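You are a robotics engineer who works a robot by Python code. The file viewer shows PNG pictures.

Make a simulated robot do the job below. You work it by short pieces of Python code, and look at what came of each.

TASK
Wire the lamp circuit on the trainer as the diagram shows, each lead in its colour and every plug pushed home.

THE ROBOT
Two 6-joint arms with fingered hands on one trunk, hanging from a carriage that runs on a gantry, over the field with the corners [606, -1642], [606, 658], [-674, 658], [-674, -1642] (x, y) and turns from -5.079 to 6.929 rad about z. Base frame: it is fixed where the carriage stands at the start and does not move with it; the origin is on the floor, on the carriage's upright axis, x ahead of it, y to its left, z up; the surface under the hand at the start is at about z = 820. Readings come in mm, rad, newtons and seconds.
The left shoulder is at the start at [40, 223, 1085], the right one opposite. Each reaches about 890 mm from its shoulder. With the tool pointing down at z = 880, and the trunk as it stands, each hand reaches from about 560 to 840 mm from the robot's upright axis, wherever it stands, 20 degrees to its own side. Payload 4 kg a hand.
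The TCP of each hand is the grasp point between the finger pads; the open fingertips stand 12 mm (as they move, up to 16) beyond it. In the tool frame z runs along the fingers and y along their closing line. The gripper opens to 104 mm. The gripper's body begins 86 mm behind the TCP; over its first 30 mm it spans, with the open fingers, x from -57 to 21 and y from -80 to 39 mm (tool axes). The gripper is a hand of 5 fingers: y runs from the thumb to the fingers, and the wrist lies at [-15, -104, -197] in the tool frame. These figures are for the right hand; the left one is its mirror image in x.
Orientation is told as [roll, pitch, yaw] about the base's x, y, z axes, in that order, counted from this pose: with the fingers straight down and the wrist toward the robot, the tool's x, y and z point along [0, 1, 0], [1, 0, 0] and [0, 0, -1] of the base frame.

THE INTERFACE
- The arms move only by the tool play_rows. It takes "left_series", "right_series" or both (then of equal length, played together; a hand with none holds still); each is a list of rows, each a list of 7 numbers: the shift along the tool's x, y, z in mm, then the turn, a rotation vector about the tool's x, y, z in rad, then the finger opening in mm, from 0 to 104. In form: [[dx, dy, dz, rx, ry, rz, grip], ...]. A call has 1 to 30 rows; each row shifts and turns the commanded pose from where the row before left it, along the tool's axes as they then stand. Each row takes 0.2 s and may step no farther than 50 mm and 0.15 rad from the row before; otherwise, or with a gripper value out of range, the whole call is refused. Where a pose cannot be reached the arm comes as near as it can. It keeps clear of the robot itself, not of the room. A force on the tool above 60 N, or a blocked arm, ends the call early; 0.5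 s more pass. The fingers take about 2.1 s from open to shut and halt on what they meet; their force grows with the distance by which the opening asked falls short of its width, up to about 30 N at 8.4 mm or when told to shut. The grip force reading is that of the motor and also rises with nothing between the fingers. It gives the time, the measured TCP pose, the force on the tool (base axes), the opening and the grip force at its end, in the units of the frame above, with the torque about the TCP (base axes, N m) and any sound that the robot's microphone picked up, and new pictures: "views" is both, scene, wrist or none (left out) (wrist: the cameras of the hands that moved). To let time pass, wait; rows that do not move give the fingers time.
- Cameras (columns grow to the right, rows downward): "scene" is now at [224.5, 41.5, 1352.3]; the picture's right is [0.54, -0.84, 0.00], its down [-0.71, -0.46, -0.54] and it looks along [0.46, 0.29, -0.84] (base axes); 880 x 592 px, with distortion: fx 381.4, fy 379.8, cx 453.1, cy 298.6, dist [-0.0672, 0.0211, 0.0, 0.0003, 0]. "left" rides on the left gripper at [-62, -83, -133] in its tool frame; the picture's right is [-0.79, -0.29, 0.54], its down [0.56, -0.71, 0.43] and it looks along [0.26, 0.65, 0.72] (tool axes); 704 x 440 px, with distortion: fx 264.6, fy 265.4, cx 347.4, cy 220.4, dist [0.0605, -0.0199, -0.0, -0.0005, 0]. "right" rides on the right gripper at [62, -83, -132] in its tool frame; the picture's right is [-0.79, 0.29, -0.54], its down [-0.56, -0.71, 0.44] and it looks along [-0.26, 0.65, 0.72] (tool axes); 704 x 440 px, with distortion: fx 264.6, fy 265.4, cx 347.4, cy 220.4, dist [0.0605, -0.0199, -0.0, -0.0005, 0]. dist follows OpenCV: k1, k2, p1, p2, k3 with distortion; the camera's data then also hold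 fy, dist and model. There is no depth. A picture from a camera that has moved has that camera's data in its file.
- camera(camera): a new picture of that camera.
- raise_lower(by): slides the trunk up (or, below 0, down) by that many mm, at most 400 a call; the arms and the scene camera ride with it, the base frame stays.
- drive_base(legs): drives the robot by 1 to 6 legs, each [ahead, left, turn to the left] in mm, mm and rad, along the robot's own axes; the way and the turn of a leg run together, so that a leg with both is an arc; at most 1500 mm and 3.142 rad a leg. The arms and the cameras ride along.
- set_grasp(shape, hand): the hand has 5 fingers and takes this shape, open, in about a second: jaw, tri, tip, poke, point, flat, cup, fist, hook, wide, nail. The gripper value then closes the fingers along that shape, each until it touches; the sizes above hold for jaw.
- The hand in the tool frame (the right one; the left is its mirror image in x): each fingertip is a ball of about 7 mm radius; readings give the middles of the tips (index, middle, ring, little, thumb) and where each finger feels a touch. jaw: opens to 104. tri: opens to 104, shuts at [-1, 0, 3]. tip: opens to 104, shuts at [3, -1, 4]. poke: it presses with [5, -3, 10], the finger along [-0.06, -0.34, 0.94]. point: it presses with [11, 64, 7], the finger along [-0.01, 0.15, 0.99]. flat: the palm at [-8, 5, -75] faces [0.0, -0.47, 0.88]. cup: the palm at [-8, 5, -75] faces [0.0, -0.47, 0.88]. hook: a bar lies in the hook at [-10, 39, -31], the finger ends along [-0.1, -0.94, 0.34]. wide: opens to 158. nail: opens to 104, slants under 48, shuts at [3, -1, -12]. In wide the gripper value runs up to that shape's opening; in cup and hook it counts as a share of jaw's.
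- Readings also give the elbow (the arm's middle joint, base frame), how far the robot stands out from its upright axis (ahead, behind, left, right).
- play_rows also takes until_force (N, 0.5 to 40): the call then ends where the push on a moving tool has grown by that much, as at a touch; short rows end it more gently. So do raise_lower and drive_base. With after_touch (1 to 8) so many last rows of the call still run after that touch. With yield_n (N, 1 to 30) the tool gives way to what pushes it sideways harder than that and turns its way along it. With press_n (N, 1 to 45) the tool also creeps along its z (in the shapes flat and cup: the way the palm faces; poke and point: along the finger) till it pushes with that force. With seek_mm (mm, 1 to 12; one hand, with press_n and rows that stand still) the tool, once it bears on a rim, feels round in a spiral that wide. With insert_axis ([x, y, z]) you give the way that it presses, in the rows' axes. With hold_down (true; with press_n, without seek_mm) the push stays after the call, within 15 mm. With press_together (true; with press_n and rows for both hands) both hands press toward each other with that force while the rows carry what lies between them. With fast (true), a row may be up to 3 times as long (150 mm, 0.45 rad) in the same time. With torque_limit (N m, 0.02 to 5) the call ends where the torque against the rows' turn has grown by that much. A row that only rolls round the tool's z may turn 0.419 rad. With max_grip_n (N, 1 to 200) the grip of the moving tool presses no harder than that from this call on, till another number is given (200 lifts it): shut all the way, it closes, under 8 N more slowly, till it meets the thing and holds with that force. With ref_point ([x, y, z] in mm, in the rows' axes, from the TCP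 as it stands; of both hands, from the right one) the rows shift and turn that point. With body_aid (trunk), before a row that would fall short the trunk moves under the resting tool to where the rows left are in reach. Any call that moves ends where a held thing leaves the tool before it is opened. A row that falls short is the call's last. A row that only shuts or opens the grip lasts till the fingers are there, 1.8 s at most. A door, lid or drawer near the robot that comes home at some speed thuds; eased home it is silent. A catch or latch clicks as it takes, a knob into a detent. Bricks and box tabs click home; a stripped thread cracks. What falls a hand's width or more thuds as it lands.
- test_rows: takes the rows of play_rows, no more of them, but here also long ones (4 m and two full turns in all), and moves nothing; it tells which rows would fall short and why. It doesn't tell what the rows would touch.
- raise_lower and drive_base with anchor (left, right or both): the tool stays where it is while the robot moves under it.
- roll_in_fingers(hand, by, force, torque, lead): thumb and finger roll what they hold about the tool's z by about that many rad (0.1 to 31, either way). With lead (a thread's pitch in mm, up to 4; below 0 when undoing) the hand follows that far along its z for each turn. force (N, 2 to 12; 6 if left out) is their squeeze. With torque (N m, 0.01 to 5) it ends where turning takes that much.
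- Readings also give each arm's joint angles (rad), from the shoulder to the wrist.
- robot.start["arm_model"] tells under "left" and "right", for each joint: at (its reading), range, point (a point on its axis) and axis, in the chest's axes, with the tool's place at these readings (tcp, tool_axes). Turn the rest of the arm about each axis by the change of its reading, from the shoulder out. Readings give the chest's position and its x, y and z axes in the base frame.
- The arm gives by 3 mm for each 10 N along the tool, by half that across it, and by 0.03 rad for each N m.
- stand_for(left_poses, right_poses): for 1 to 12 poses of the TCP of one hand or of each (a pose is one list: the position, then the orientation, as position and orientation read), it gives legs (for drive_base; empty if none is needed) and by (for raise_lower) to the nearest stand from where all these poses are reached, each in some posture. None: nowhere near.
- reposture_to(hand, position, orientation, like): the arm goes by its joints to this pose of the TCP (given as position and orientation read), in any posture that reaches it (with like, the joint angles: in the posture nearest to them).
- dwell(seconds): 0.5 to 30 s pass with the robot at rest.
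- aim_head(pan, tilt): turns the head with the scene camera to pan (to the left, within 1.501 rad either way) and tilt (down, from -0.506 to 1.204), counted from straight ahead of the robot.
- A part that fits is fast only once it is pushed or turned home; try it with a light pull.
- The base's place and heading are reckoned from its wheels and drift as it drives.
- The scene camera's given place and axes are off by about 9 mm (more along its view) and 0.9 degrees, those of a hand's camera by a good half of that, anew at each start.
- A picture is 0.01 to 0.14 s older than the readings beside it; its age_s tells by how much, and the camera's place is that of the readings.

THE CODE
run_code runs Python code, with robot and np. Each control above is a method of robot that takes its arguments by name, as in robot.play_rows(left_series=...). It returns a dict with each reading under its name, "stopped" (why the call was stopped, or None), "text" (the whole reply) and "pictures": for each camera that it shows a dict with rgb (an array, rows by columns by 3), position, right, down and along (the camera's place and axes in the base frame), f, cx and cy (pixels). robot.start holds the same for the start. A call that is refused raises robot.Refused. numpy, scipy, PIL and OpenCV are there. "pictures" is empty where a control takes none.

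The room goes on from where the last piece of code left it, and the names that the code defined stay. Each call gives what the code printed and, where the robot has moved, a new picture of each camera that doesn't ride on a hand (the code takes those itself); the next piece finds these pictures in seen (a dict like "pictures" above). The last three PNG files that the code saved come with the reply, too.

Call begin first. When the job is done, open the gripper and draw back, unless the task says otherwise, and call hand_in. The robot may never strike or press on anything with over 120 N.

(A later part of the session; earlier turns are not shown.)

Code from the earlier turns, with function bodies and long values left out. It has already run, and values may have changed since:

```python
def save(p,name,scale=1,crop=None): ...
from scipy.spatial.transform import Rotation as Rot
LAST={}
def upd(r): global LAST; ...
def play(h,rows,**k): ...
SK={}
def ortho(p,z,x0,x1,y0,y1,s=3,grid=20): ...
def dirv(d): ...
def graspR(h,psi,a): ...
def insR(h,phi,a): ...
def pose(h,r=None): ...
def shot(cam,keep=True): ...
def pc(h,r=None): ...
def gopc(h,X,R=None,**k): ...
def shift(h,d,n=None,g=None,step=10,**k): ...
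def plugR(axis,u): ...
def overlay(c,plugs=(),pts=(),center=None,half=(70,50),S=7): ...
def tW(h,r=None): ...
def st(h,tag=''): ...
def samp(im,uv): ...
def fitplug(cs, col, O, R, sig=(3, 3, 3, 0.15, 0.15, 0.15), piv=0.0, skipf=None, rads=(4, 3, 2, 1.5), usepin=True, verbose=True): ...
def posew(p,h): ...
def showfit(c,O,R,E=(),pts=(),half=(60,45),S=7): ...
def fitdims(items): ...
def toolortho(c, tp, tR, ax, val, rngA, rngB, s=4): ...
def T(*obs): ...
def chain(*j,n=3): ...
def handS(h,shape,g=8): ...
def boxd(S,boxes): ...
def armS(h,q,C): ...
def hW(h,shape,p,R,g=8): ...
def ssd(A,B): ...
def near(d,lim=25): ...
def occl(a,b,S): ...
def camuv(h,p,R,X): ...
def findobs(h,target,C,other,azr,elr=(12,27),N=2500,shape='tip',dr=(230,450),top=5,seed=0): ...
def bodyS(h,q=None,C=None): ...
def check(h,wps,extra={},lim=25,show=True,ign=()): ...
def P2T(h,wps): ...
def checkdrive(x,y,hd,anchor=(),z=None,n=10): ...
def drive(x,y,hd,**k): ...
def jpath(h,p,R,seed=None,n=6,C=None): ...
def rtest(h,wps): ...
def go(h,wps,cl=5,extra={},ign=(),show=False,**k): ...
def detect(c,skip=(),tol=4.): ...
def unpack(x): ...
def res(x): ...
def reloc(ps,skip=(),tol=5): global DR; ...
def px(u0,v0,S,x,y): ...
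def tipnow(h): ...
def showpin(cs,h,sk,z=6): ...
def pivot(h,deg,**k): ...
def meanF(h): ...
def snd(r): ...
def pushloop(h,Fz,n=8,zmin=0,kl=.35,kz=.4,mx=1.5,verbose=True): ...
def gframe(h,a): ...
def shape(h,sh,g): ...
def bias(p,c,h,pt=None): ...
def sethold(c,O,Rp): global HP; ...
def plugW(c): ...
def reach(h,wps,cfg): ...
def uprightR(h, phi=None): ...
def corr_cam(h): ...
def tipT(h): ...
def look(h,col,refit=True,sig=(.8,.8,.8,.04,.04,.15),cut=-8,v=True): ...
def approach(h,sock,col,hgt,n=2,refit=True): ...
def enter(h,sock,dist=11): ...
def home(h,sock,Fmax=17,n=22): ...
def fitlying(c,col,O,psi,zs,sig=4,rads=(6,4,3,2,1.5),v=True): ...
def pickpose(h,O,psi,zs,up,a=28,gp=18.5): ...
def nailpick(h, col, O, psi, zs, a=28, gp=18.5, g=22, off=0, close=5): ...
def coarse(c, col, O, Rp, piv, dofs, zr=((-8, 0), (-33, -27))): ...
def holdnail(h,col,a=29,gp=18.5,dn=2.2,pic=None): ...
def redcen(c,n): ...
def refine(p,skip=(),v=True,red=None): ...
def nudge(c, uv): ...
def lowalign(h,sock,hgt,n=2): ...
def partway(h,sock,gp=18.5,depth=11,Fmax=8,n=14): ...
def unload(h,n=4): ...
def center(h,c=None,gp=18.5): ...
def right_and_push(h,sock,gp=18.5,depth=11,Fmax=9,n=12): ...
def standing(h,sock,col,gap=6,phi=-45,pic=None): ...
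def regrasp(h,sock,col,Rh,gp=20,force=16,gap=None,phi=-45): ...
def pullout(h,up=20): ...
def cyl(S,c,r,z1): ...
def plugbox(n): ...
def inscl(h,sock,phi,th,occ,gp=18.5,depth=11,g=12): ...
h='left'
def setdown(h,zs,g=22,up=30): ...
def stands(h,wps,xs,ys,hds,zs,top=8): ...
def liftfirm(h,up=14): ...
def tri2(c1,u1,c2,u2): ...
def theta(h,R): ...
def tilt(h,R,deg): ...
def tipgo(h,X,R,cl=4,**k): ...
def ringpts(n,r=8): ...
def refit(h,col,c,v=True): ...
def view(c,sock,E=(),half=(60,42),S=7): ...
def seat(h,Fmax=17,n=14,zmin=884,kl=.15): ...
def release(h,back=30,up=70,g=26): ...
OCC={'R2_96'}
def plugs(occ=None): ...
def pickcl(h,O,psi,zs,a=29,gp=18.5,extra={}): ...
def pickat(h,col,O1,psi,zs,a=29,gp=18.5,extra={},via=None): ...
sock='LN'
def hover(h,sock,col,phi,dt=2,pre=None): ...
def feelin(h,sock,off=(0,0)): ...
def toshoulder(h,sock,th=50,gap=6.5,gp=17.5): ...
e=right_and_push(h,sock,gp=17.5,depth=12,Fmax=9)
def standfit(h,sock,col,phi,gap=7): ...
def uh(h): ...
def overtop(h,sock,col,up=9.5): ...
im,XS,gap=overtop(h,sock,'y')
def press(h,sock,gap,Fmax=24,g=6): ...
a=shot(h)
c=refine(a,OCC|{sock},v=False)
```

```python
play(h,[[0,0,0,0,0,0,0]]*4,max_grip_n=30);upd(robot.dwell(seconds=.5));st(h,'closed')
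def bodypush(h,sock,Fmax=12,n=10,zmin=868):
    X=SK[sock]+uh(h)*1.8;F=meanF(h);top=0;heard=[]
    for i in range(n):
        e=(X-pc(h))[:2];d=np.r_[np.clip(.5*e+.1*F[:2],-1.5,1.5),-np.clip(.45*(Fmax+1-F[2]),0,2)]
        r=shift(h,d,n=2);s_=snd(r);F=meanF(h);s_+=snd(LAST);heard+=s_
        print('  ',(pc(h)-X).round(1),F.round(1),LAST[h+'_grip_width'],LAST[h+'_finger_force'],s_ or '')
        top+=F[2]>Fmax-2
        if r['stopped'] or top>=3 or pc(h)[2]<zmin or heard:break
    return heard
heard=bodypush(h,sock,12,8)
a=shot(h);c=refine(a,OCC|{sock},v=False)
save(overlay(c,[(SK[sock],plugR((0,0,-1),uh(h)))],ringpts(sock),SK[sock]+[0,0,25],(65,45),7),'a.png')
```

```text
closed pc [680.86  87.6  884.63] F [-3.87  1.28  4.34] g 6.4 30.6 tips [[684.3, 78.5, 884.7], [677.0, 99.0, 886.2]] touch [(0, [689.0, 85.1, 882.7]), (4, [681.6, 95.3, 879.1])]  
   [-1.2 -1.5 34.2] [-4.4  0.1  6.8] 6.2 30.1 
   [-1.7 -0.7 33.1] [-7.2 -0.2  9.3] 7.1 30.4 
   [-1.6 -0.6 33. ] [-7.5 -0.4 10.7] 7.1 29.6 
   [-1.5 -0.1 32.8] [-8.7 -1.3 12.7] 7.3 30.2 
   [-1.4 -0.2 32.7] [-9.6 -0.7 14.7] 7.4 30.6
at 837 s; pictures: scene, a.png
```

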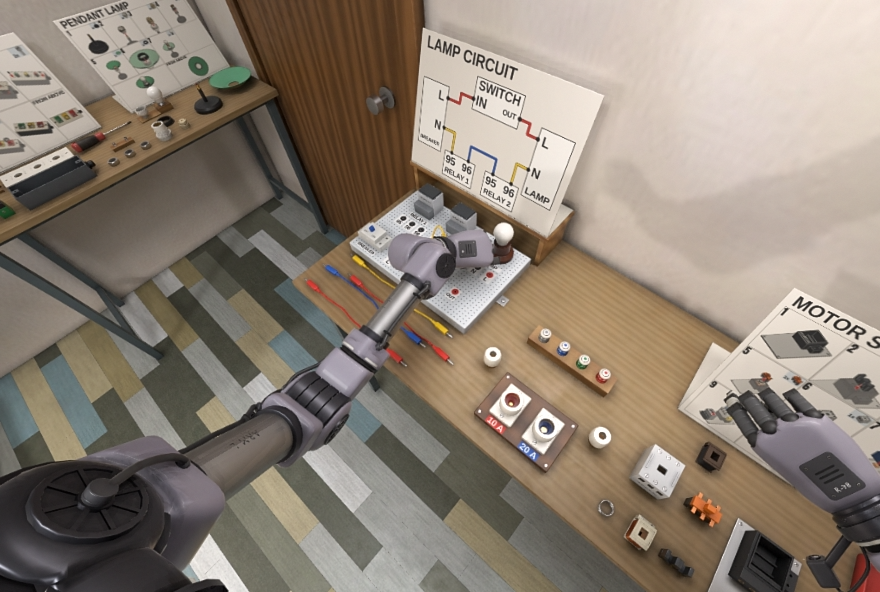

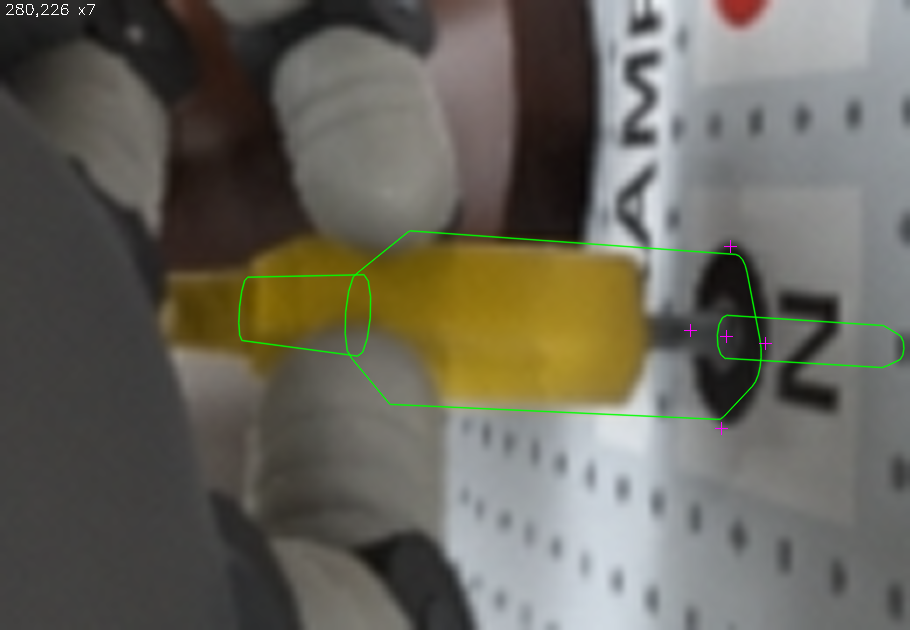

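```python
print(unload(h,3));st(h)
play(h,[[0,0,0,0,0,0,18]]*4,max_grip_n=8);st(h,'open')
far=np.cross([0,0,1],uh(h))*(1 if h=='left' else -1);print(far)
X=SK[sock]+uh(h)*1.8+far*4.5+[0,0,35];shift(h,(X-pc(h)),step=2);upd(robot.dwell(seconds=.5));st(h,'moved')
a0=shot(h)
play(h,[[0,0,0,0,0,0,0]]*5,max_grip_n=8);upd(robot.dwell(seconds=.5));st(h,'closed')
a=shot(h);c=refine(a,OCC|{sock},v=False);c0_=refine(a0,OCC|{sock},v=False)
save(np.hstack([overlay(cc,[(SK[sock]+[0,0,11],plugR((0,0,-1),uh(h)))],ringpts(sock),SK[sock]+[0,0,25],(65,45),7) for cc in (c0_,c)]),'a.png')
```

```text
[ 0.83 -1.1   0.46]
 pc [679.04  88.92 883.12] F [ 0.83 -1.1   0.46] g 4.8 30.0 tips [[683.5, 78.5, 882.4], [676.1, 99.1, 885.0]] touch [(0, [687.4, 86.8, 880.7]), (4, [681.7, 95.9, 881.2])]  
open pc [678.64  89.22 883.11] F [-0.46 -0.28  0.52] g 18.4 0.0 tips [[687.4, 74.6, 883.2], [670.7, 104.0, 883.1]] touch None  
[ 0.87  0.49 -0.  ]
moved pc [684.26  92.79 885.52] F [-0.67 -0.2   0.41] g 17.9 0.0 tips [[693.0, 78.2, 885.7], [675.6, 107.0, 886.0]] touch None  
closed pc [684.06  92.59 885.32] F [-0.99 -0.67  0.05] g 7.6 8.6 tips [[688.5, 83.6, 885.1], [679.0, 103.3, 886.3]] touch [(0, [686.5, 86.7, 885.1]), (4, [681.1, 99.1, 884.1])]
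at 848 s; pictures: scene, a.png
```

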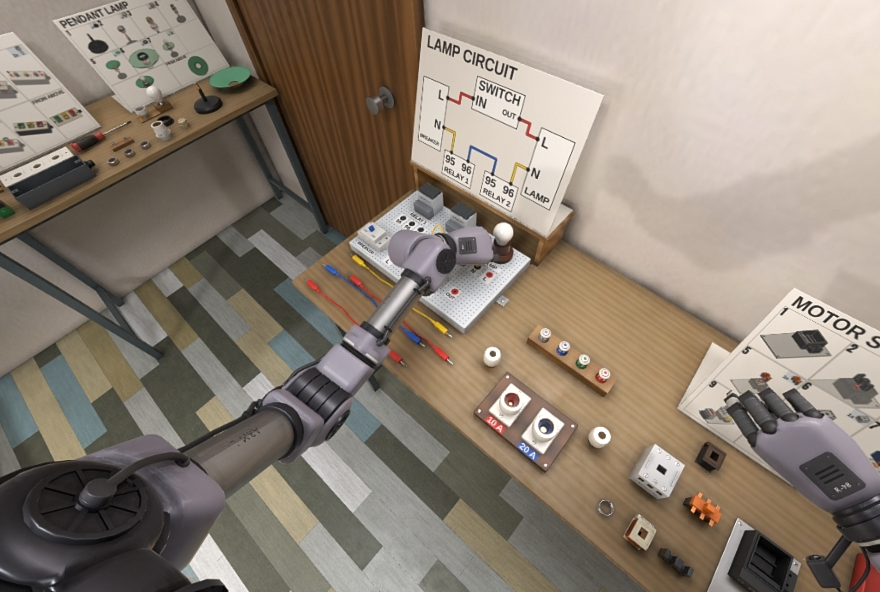

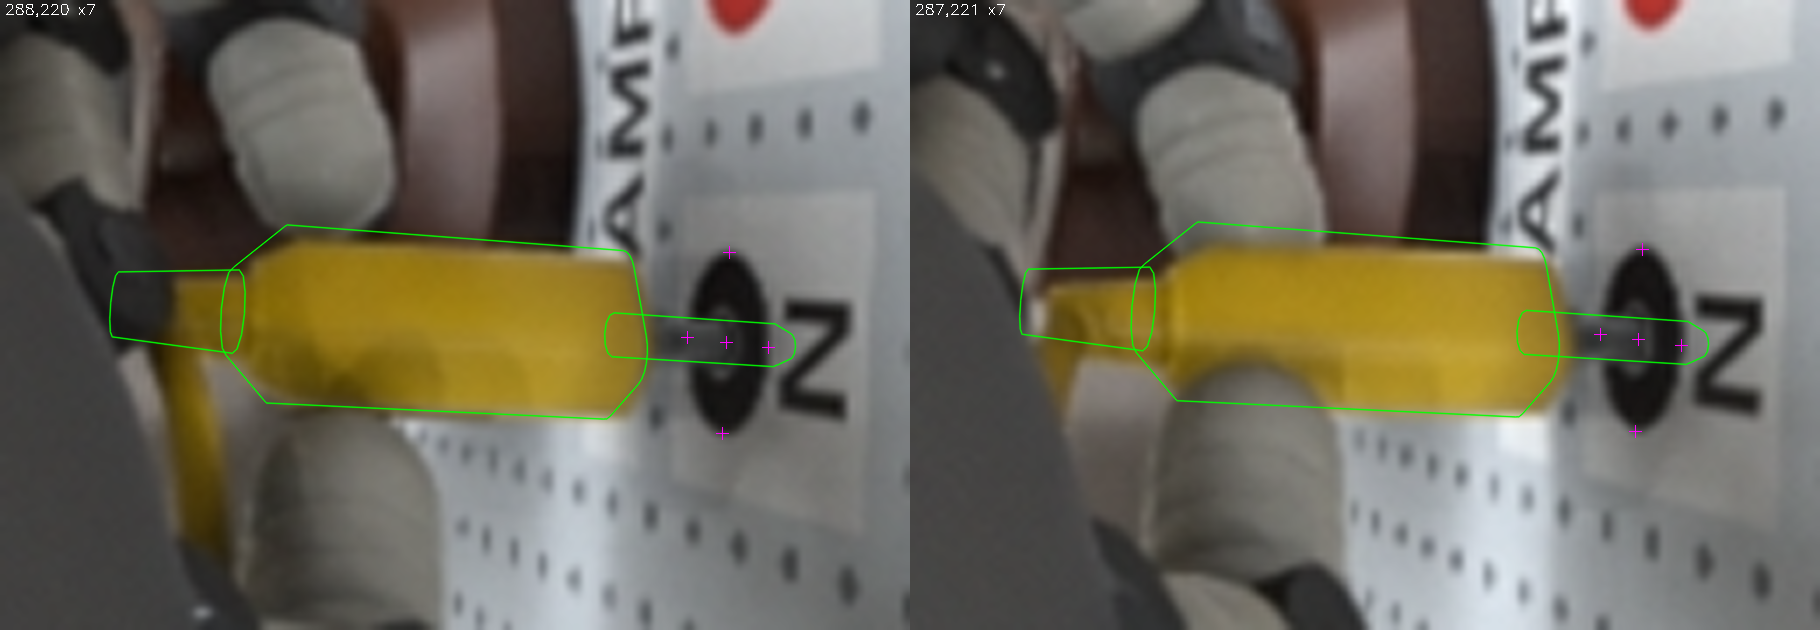

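```python
def tmid(h,n=3):
    v=[]
    for i in range(n):
        upd(robot.dwell(seconds=.5));t=dict(tW(h) or [])
        if 0 in t and 4 in t:v.append((np.array(t[0])+t[4])/2)
    return np.mean(v,0) if v else None
play(h,[[0,0,0,0,0,0,0]]*2,max_grip_n=30)
m=tmid(h);offp=pc(h)-m;offp[2]=0;print('touch mid-socket',m-SK[sock],'pc-mid',offp)
def bodypush(h,sock,offp,Fmax=12,n=10,zmin=868):
    X=SK[sock]+offp;F=meanF(h);top=0;heard=[]
    for i in range(n):
        e=(X-pc(h))[:2];lat=np.linalg.norm(F[:2])
        d=np.r_[np.clip(.35*e+.3*F[:2],-1.5,1.5),-np.clip(.45*(Fmax+1-F[2]),0,2)*(1 if np.linalg.norm(e)<2 or i>2 else .2)]
        r=shift(h,d,n=2);s_=snd(r);F=meanF(h);s_+=snd(LAST);heard+=s_
        print('  ',(pc(h)-X).round(1),F.round(1),LAST[h+'_grip_width'],LAST[h+'_finger_force'],s_ or '')
        top+=F[2]>Fmax-2
        if r['stopped'] or top>=3 or pc(h)[2]<zmin or heard:break
    return heard
heard=bodypush(h,sock,offp,13,12)
a=shot(h);c=refine(a,OCC|{sock},v=False)
save(overlay(c,[(SK[sock],plugR((0,0,-1),uh(h)))],ringpts(sock),SK[sock]+[0,0,25],(65,45),7),'a.png');st(h)
```

```text
touch mid-socket [ 4.76  2.97 31.93] pc-mid [-1.9  -2.15  0.  ]
   [ 5.   0.9 35.2] [ 1.5 -1.9 -0. ] 4.1 29.4 
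   [ 5.4 -1.1 35.6] [ 2.1 -1.6 -0.4] 4.0 29.7 
   [ 2.1 -0.7 34. ] [ 2.5 -2.2  0. ] 3.7 30.1 
   [ 2.1 -0.5 34.1] [ 1.8 -2.1  1.6] 3.7 30.0 
   [ 3.7 -1.3 33.6] [ 1.6 -2.4  4.5] 3.7 29.7 
   [ 2.2 -1.  32.8] [ 1.9 -3.2  5.1] 3.8 30.1 
   [ 2.  -1.5 32.4] [ 2.1 -1.   5.9] 3.8 29.5 
   [ 3.  -1.5 29.9] [ 1.2 -1.5  9.5] 4.4 30.2 
   [ 2.6 -1.4 29.5] [ 1.9 -2.6  9.8] 4.5 30.4 
   [ 2.3 -1.  28.5] [ 2.7 -1.7 12.1] 4.6 30.2 
   [ 2.5 -1.1 28.3] [ 1.8 -0.8 12.8] 4.7 29.8 
   [ 2.4 -1.1 28.3] [ 2.3 -1.8 12.5] 4.7 29.6 
 pc [681.68  87.82 878.63] F [ 2.28 -1.81 12.49] g 4.7 29.6 tips [[684.3, 79.2, 879.5], [680.5, 98.8, 884.4]] touch [(0, [684.5, 83.2, 878.7]), (4, [680.8, 94.5, 884.6])]
at 863 s; pictures: scene, a.png
```

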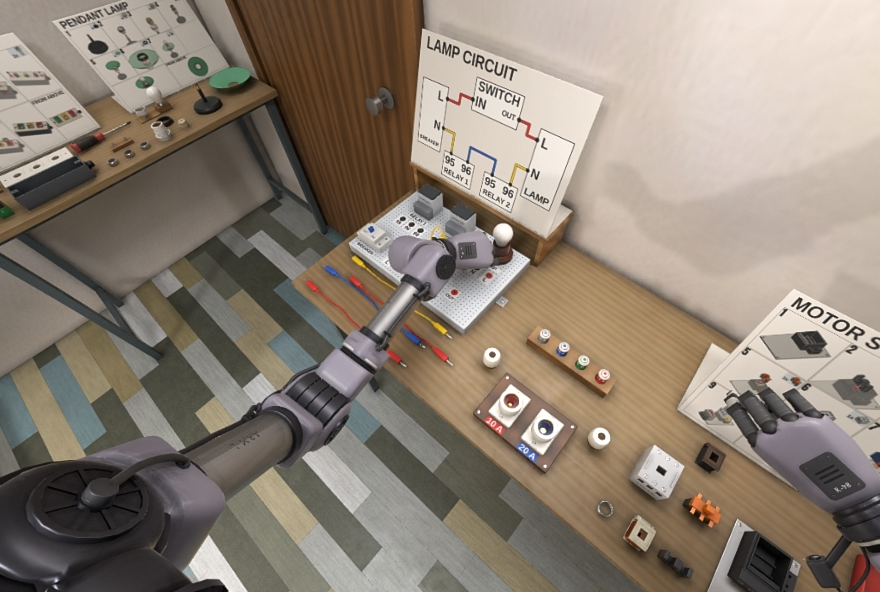

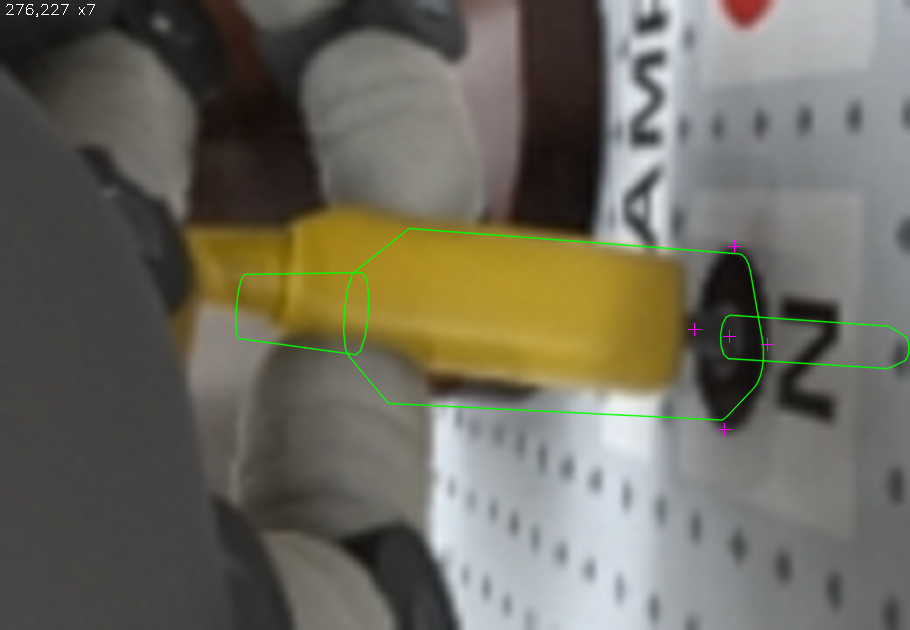

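```python
def lean(h,sock,col,gap,v=False):
    # sideways lean of the standing plug as the hand camera sees it: offset of the point 25 mm up the body
    u=uh(h);phi=np.degrees(np.arctan2(u[1],u[0]));a=shot(h);c=refine(a,OCC|{sock},v=False)
    O,Rp=coarse(c,col,SK[sock]+[0,0,gap],plugR((0,0,-1),dirv(phi)),gap+8,[(2,np.arange(-5,5.1,.5)),(4,np.radians([-6,-3,0,3,6]))],zr=((-14,0),))
    g=O[2]-SK[sock][2]
    O,Rp,Es=fitplug([c],col,O,Rp,sig=(.2,.2,2,.01,.06,.2),piv=g+8,usepin=False,skipf=lambda X,k:X[2]<-33 or -30<X[2]<-15,rads=(2.5,2,1.5),verbose=False)
    top=O-Rp[:,2]*25-SK[sock];return top@u,O[2]-SK[sock][2],(c,O,Rp,Es[0])
def steer(h,sock,col,gap,Fmax=17,n=10,zmin=868,xfar=None):
    u=uh(h);far=np.cross([0,0,1],u)*(1 if h=='left' else -1);F=meanF(h);top=0;heard=[]
    for i in range(n):
        e,gap,inf=lean(h,sock,col,gap)
        d=-u*np.clip(.7*e,-1.5,1.5)+far*np.clip(.3*(F@far),-1,1);d[2]=-np.clip(.45*(Fmax+1-F[2]),0,1.6)*(1 if abs(e)<1.5 else .2)
        r=shift(h,d,n=2);s_=snd(r);F=meanF(h);s_+=snd(LAST);heard+=s_
        print('  lean %.1f gap %.1f ->'%(e,gap),(pc(h)-SK[sock]).round(1),'Fu %.1f Ffar %.1f Fz %.1f'%(F@u,F@far,F[2]),LAST[h+'_grip_width'],LAST[h+'_finger_force'],s_ or '')
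        top+=F[2]>Fmax-2
        if r['stopped'] or top>=3 or pc(h)[2]<zmin or (heard and F[2]>9):break
    e,gap,inf=lean(h,sock,col,gap);print('end lean %.1f gap %.1f'%(e,gap))
    return heard,gap,showfit(inf[0],inf[1],inf[2],inf[3],ringpts(sock),(65,45))
heard,gap,im=steer(h,sock,'y',7.5);save(im,'a.png');st(h)
```

```text
lean 2.7 gap 6.6 -> [ 0.8 -3.  27.7] Fu 3.7 Ffar -0.2 Fz 14.1 5.2 30.0 
  lean 2.5 gap 6.4 -> [-0.1 -2.2 30.1] Fu 5.6 Ffar 0.6 Fz 13.8 5.2 30.5 
  lean 2.3 gap 5.8 -> [-0.4 -0.7 26.6] Fu 6.2 Ffar 0.7 Fz 12.7 5.2 29.9 
  lean 1.7 gap 4.4 -> [-0.9  0.7 26.8] Fu 7.6 Ffar 0.8 Fz 10.9 4.7 30.0 
  lean 0.9 gap 3.1 -> [-0.3  0.5 24.3] Fu 8.1 Ffar -0.1 Fz 9.0 4.8 29.9 ['heard: snap']
  lean 0.4 gap -0.2 -> [-0.6  0.7 22.9] Fu 8.9 Ffar 2.2 Fz 9.6 4.9 29.7 
end lean 0.3 gap -0.4
 pc [680.57  91.75 873.24] F [ 6.31 -6.63  9.6 ] g 4.9 29.7 tips [[683.9, 83.3, 873.6], [678.8, 103.5, 878.1]] touch [(0, [684.7, 87.4, 872.4]), (4, [680.0, 98.6, 878.1])]
at 871 s; pictures: scene, a.png
```

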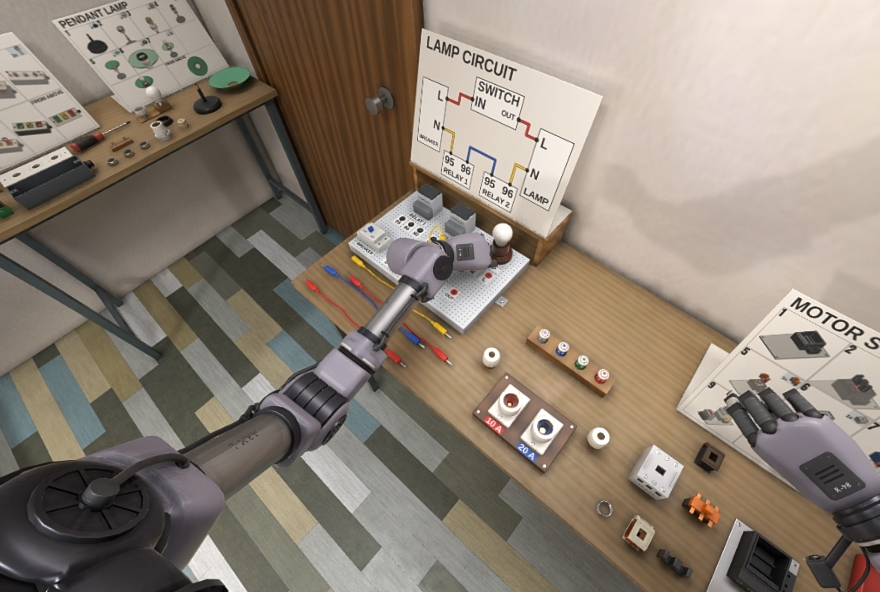

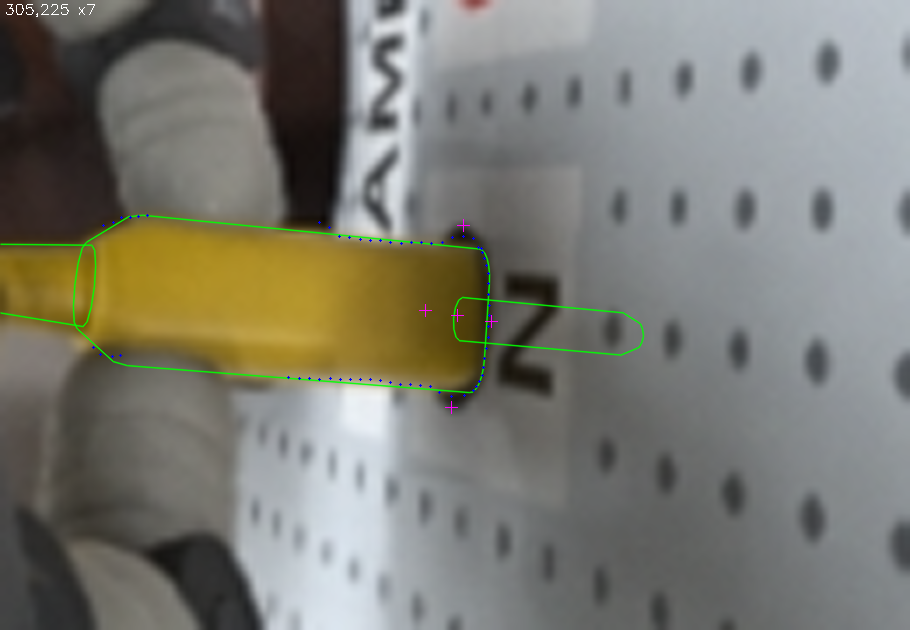

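```python
def letgo(h,back=32,up=60,g=24,dth=0):
    F=meanF(h);shift(h,np.clip(F*[.25,.25,.3],-3,3),n=2)
    play(h,[[0,0,0,0,0,0,0]]*2,max_grip_n=6);F=meanF(h)
    if np.linalg.norm(F[:2])>2: shift(h,np.r_[np.clip(F[:2]*.3,-2,2),0],n=2)
    r=play(h,[[0,0,0,0,0,0,g]]*4);hd=snd(r);F=meanF(h);st(h,'open')
    bk=-np.cross([0,0,1],uh(h))*(1 if h=='left' else -1)
    p,R=pose(h);R2=tilt(h,R,dth)
    r=gopc(h,pc(h)+bk*back+[0,0,14],R2,step=4,until_force=4);hd+=snd(r)
    if r['stopped']:st(h,'STOP');return
    r=shift(h,[0,0,up],step=6,until_force=2.5);hd+=snd(r);st(h,'away '+str(hd))
letgo(h);OCC={'R2_96','LN'}
upd(robot.dwell(seconds=.5));a=shot(h);s=shot('scene');save(a,'a.png',2);save(s,'s.png',4,(300,140,580,380))
```

```text
open pc [680.    90.64 875.47] F [-1.92  0.27  1.03] g 25.2 0.1 tips [[691.0, 72.4, 876.1], [669.9, 106.7, 874.3]] touch None  
STOP stopped in row 3 (left hand): the force on the tool changed by as much as was asked; the commanded pose now lies on the row's line, as far along as the tool got
STOP pc [674.9   89.54 873.07] F [0.8 0.4 2.6] g 25.0 0.2 tips [[685.9, 71.3, 873.7], [664.8, 105.6, 872.3]] touch None stopped in row 3 (left hand): the force on the tool changed by as much as was asked; the commanded pose now lies on the row's line, as far along as the tool got
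at 878 s; pictures: scene, a.png, s.png
```

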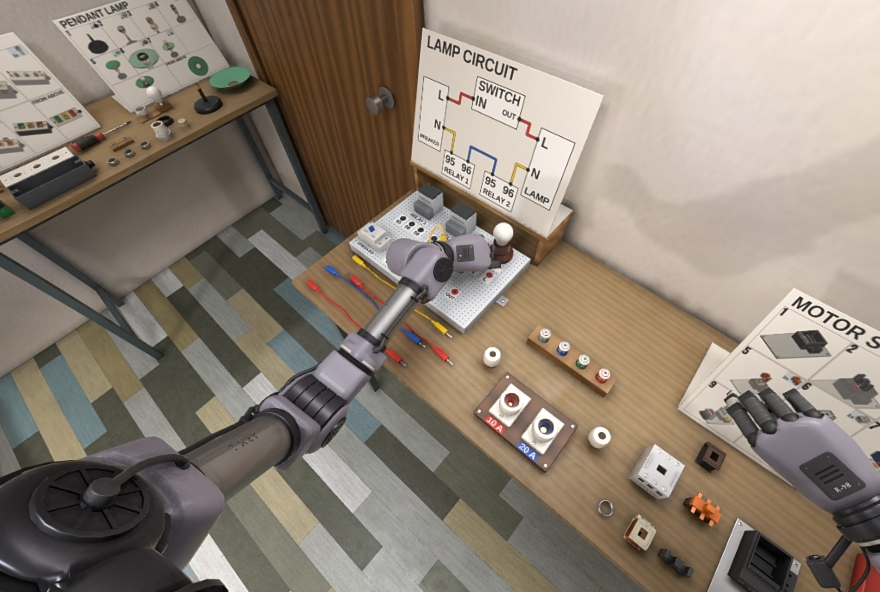

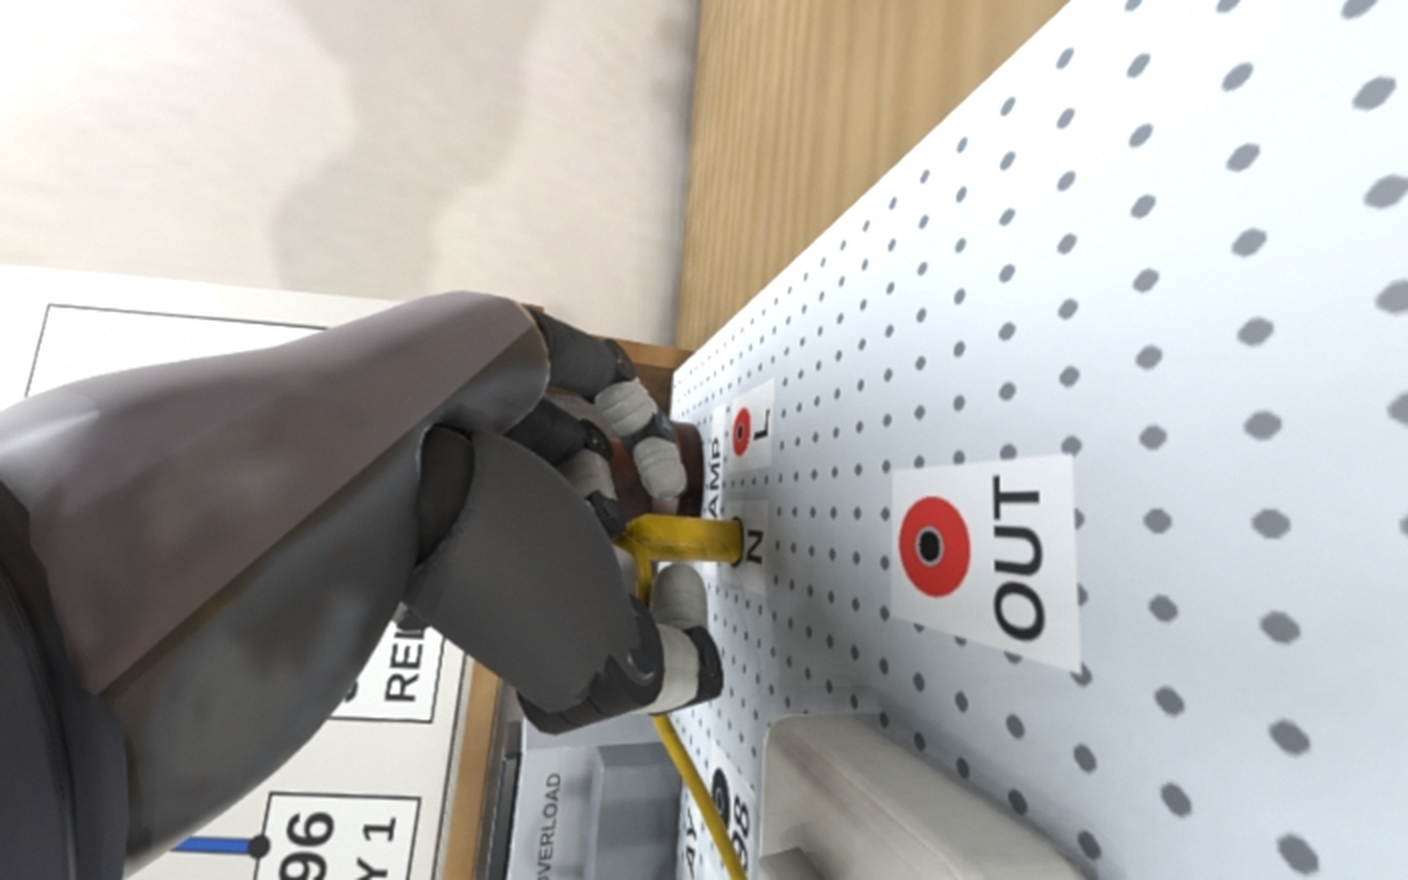

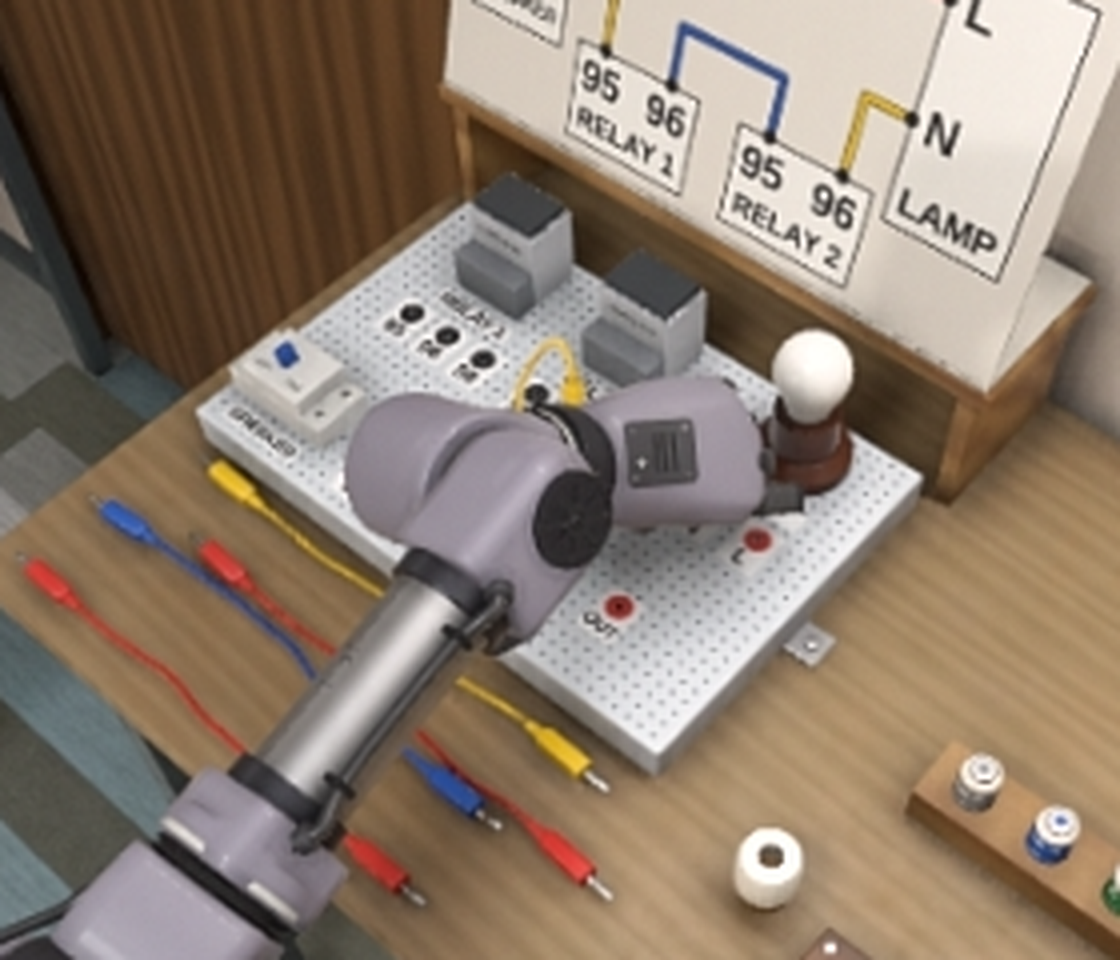

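```python
bk=-np.cross([0,0,1],uh(h))
r=shift(h,bk*3+[0,0,7],step=2);F=meanF(h);st(h,str(snd(r)))
r=shift(h,bk*25+[0,0,12],step=3,until_force=4);F=meanF(h);st(h,str(snd(r)))
if not r['stopped']:
    r=shift(h,[0,0,80],step=6,until_force=2.5);st(h,str(snd(r)))
upd(robot.dwell(seconds=.5));a=shot(h);save(a,'a.png',2)
```

```text
[] pc [672.41  87.63 878.58] F [ 0.23 -0.11  0.14] g 25.1 0.1 tips [[683.4, 69.4, 879.1], [661.8, 104.7, 878.1]] touch None  
[] pc [652.51  77.42 892.38] F [ 0.27 -0.07  0.15] g 25.1 0.0 tips [[663.5, 59.2, 892.9], [641.9, 94.4, 891.9]] touch None  
[] pc [650.91  75.72 973.18] F [-0.4  0.8  0.1] g 25.1 0.0 tips [[661.9, 57.5, 973.7], [640.3, 92.7, 972.7]] touch None
at 887 s; pictures: scene, a.png
```

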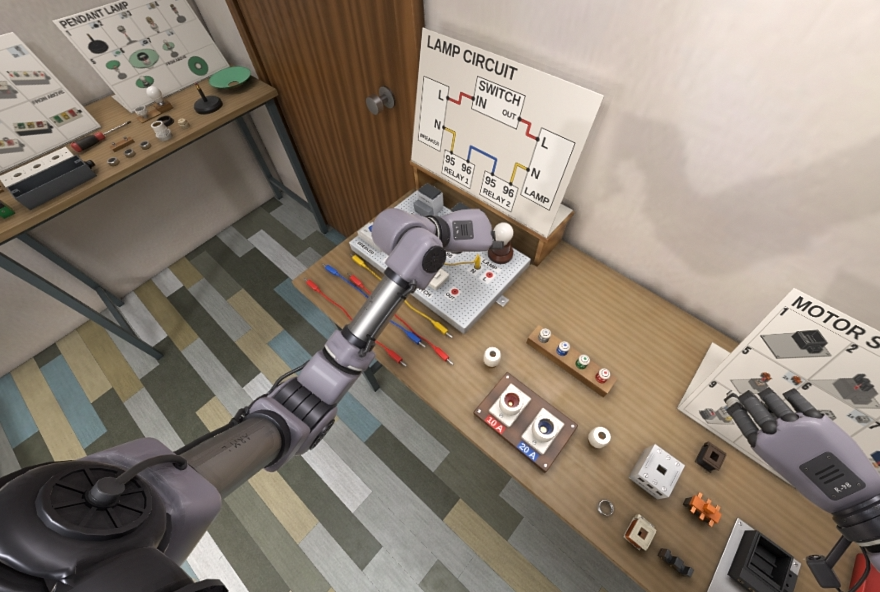

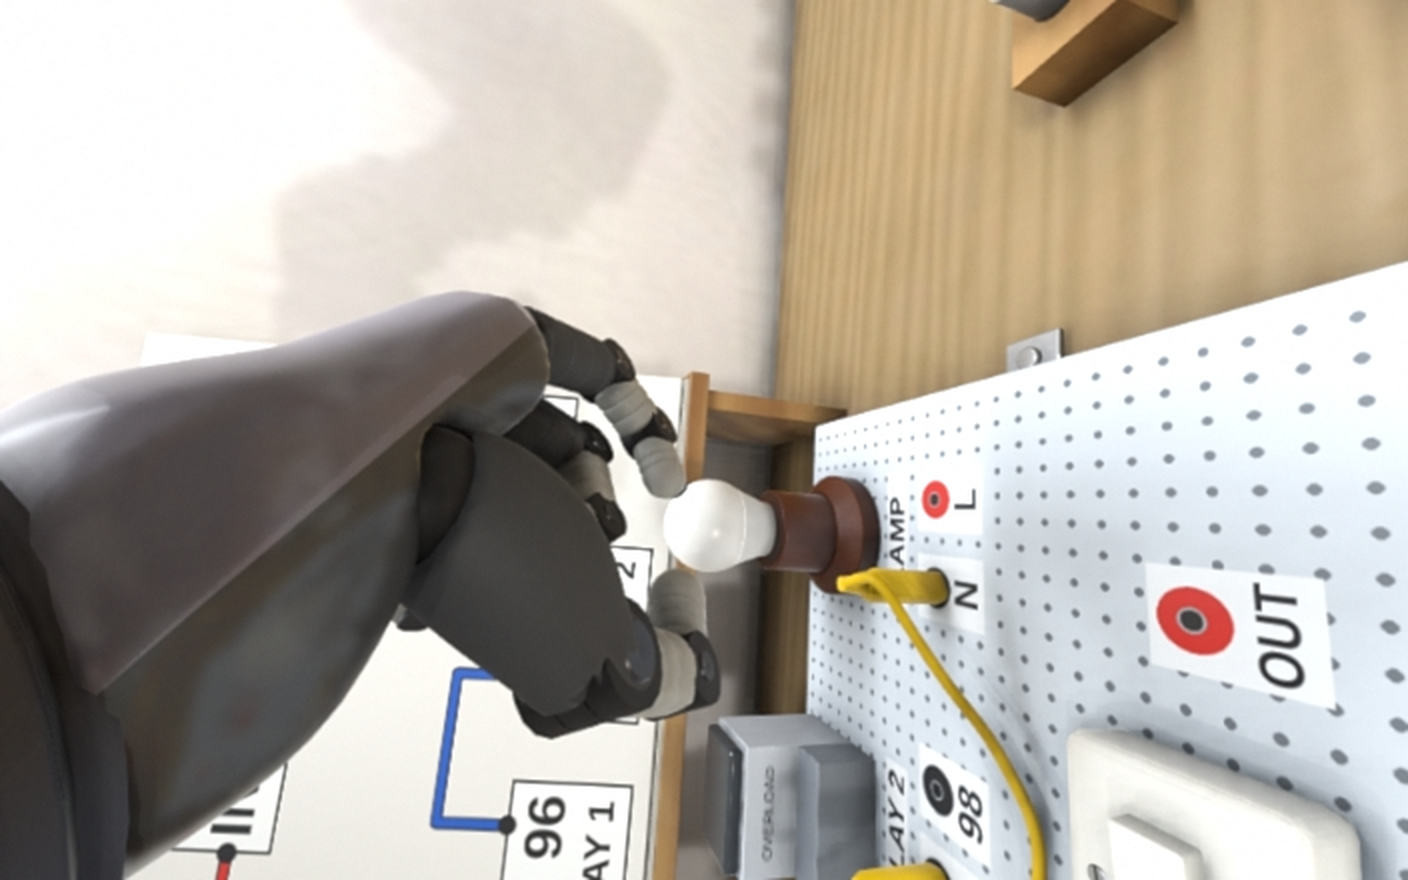

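```python
Rl_=graspR(h,-90,5)
go(h,P2T(h,[((620,90,1020),tilt(h,pose(h)[1],15)),((600,290,1060),Rl_)]),cl=10,show=True,extra=plugs())
upd(robot.dwell(seconds=.5));a=shot(h);s=shot('scene');reloc([s,a],OCC);save(a,'a.png',2);save(s,'s.png',4,(280,140,580,400))
```

```text
ok  m0.65 e0.000 sv0.45 [ 0.4  0.5  1.8  0.8 -1.4 -0.8] {}
ok  m0.61 e0.000 sv0.36 [ 0.6  0.8  1.4  0.7 -1.4  0.1] {}
drift [1.1  0.34] 0.14 [10, 10] res 0.94 0.21
at 891 s; pictures: scene, a.png, s.png
```

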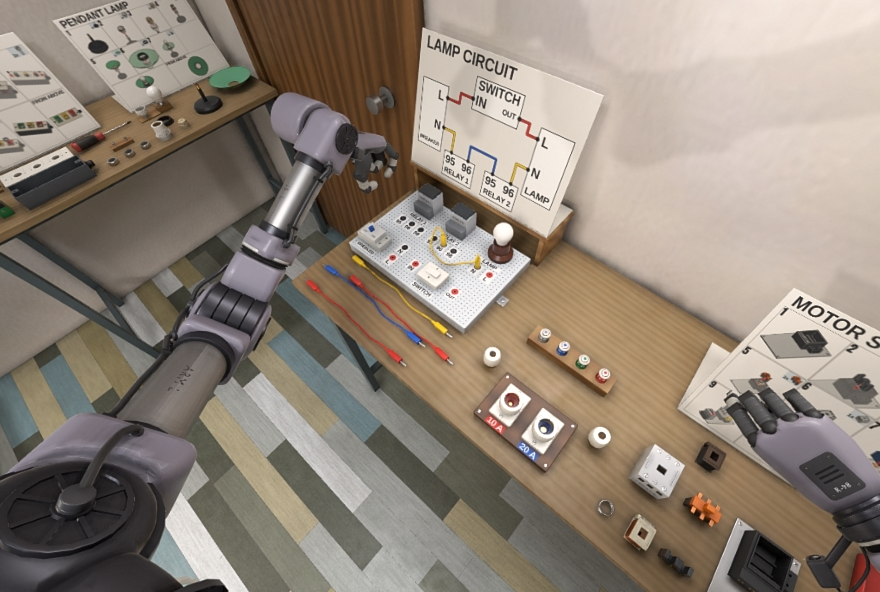

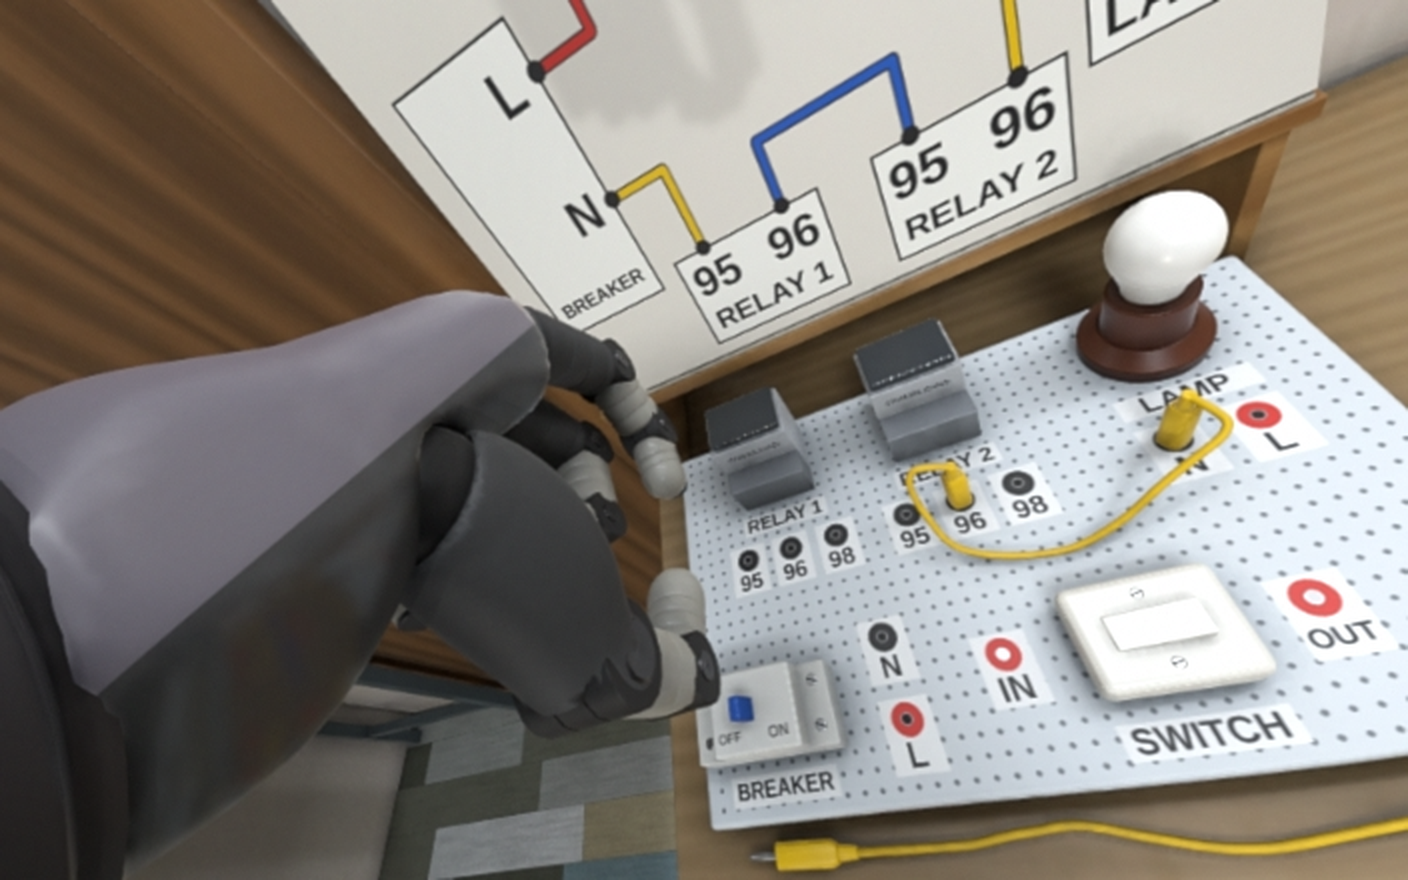

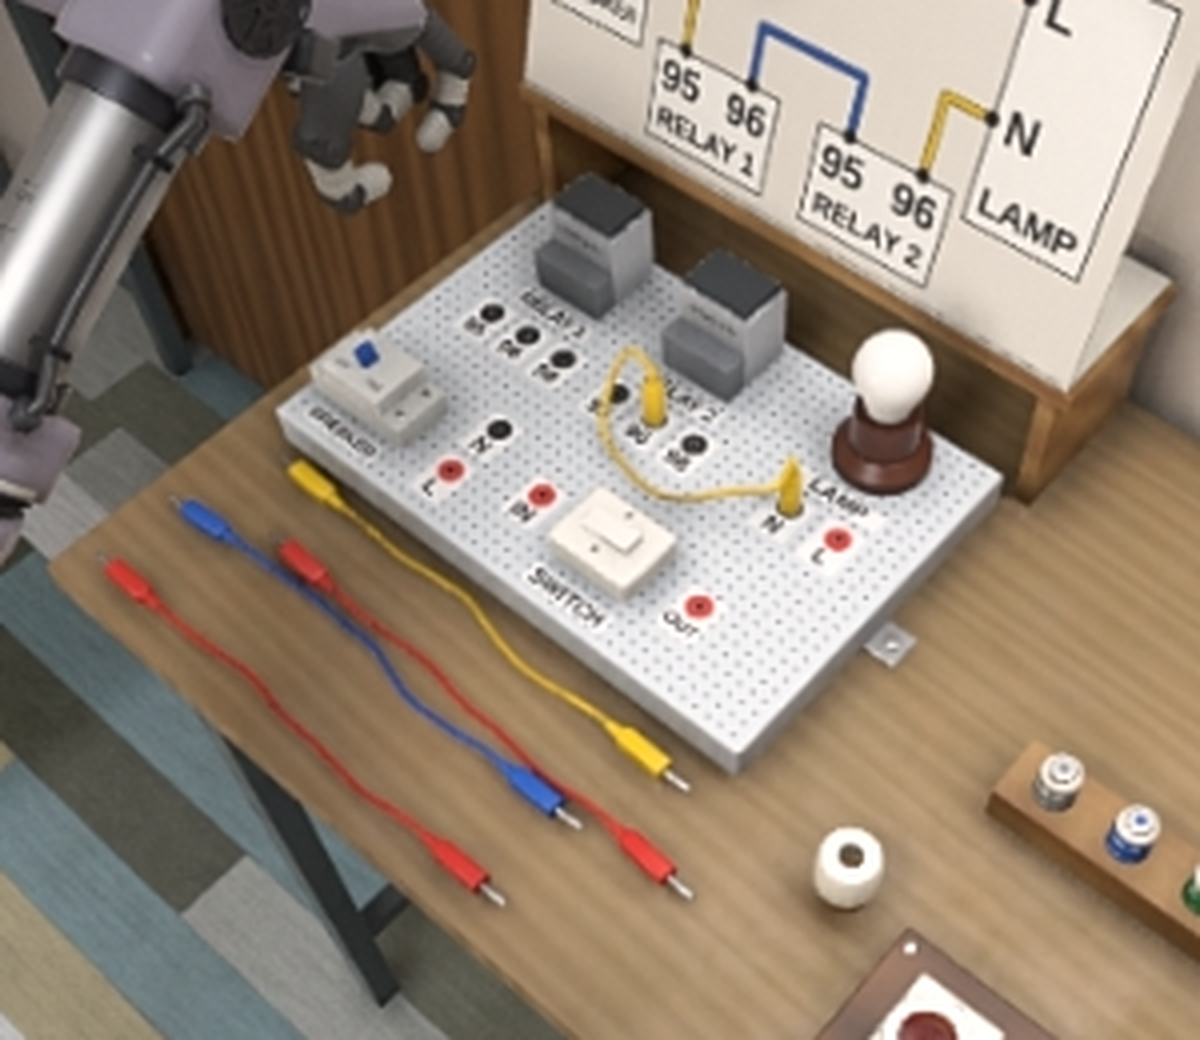

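```python
cs=refine(s,OCC)
save(ortho(cs,826,370,560,-80,430,s=3),'o.png')
W=[pickpose(h,np.array([463,-2,826.]),-95,820,0,29),((470,250,1090),insR(h,-35,33)),((460,-30,1090),insR(h,-35,33)),(SK['OUT']+[0,0,25],insR(h,-30,31)),(SK['LL']+[0,0,25],insR(h,-45,31))]
print(reach(h,W,(20,-281,1,1300)))
cf=stands(h,W,[-200,-140,-60,20],[-400,-320,-240,-160],[-15,0,15],[1200,1300],5)
for sock,occ,ph in [('OUT',['LN'],(-20,-30,-38)),('LL',['LN','OUT'],(-35,-45,-52,-60))]:
    for phi in ph:print(sock,phi,[inscl('left',sock,phi,th,occ,depth=18,g=8) for th in (31,36)])
```

```text
scene 10 sockets; shift [-0.05  0.24 -0.26] [-0.9 -0.6  0.8] err 0.33
(array([ 0.62, -1.  , -1.  ,  0.44,  0.43]), array([0.43, 0.  , 0.  , 0.15, 0.15]))
(-140, -320, 0, 1200) m [0.71 0.73 0.16 0.5  0.49] sv [0.49 0.35 0.44 0.19 0.1 ] q5 [ 0.7  0.4 -0.4 -0.6 -0. ] q6 [-1.3 -1.  -1.3 -0.5 -0.2]
(-200, -160, -15, 1200) m [0.75 0.52 0.09 0.52 0.41] sv [0.49 0.21 0.45 0.25 0.05] q5 [ 0.5  0.1 -0.8 -0.9 -1.2] q6 [-1.2 -1.2 -1.2 -0.6 -0.2]
(20, -400, 15, 1300) m [0.73 0.68 0.05 0.41 0.42] sv [0.46 0.37 0.36 0.12 0.18] q5 [ 0.8  0.6 -0.2 -0.3  0.6] q6 [-1.2 -0.7 -1.2 -0.3 -0.3]
(-60, -400, 15, 1200) m [0.59 0.86 0.04 0.37 0.38] sv [0.49 0.45 0.41 0.21 0.19] q5 [ 0.7  0.6 -0.3 -0.3  0.4] q6 [-1.4 -1.1 -1.4 -0.5 -0.3]
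(20, -400, 15, 1200) m [0.59 0.6  0.01 0.41 0.41] sv [0.48 0.29 0.31 0.32 0.32] q5 [ 0.9  0.7 -0.3 -0.1  0.3] q6 [-1.4 -0.9 -1.5 -0.6 -0.6]
OUT -20 [{'cap': 9, 'board': 9}, {'board': 10, 'cap': 10}]
OUT -30 [{'board': 9, 'sw': 14}, {'board': 10, 'sw': 14}]
OUT -38 [{'sw': 9, 'board': 9}, {'sw': 9, 'board': 10}]
LL -35 [{'cap': 7, 'board': 9, 'pLN': 14, 'lampb': 16}, {'cap': 9, 'board': 10, 'pLN': 14, 'lampb': 16}]
LL -45 [{'board': 0, 'pLN': 11}, {'board': 10, 'pLN': 11}]
LL -52 [{'board': 3, 'pLN': 8, 'pOUT': 18}, {'pLN': 8, 'board': 10}]
LL -60 [{'pLN': 5, 'board': 6, 'pOUT': 12}, {'pLN': 5, 'board': 10, 'pOUT': 13}]
at 891 s; pictures: o.png
```

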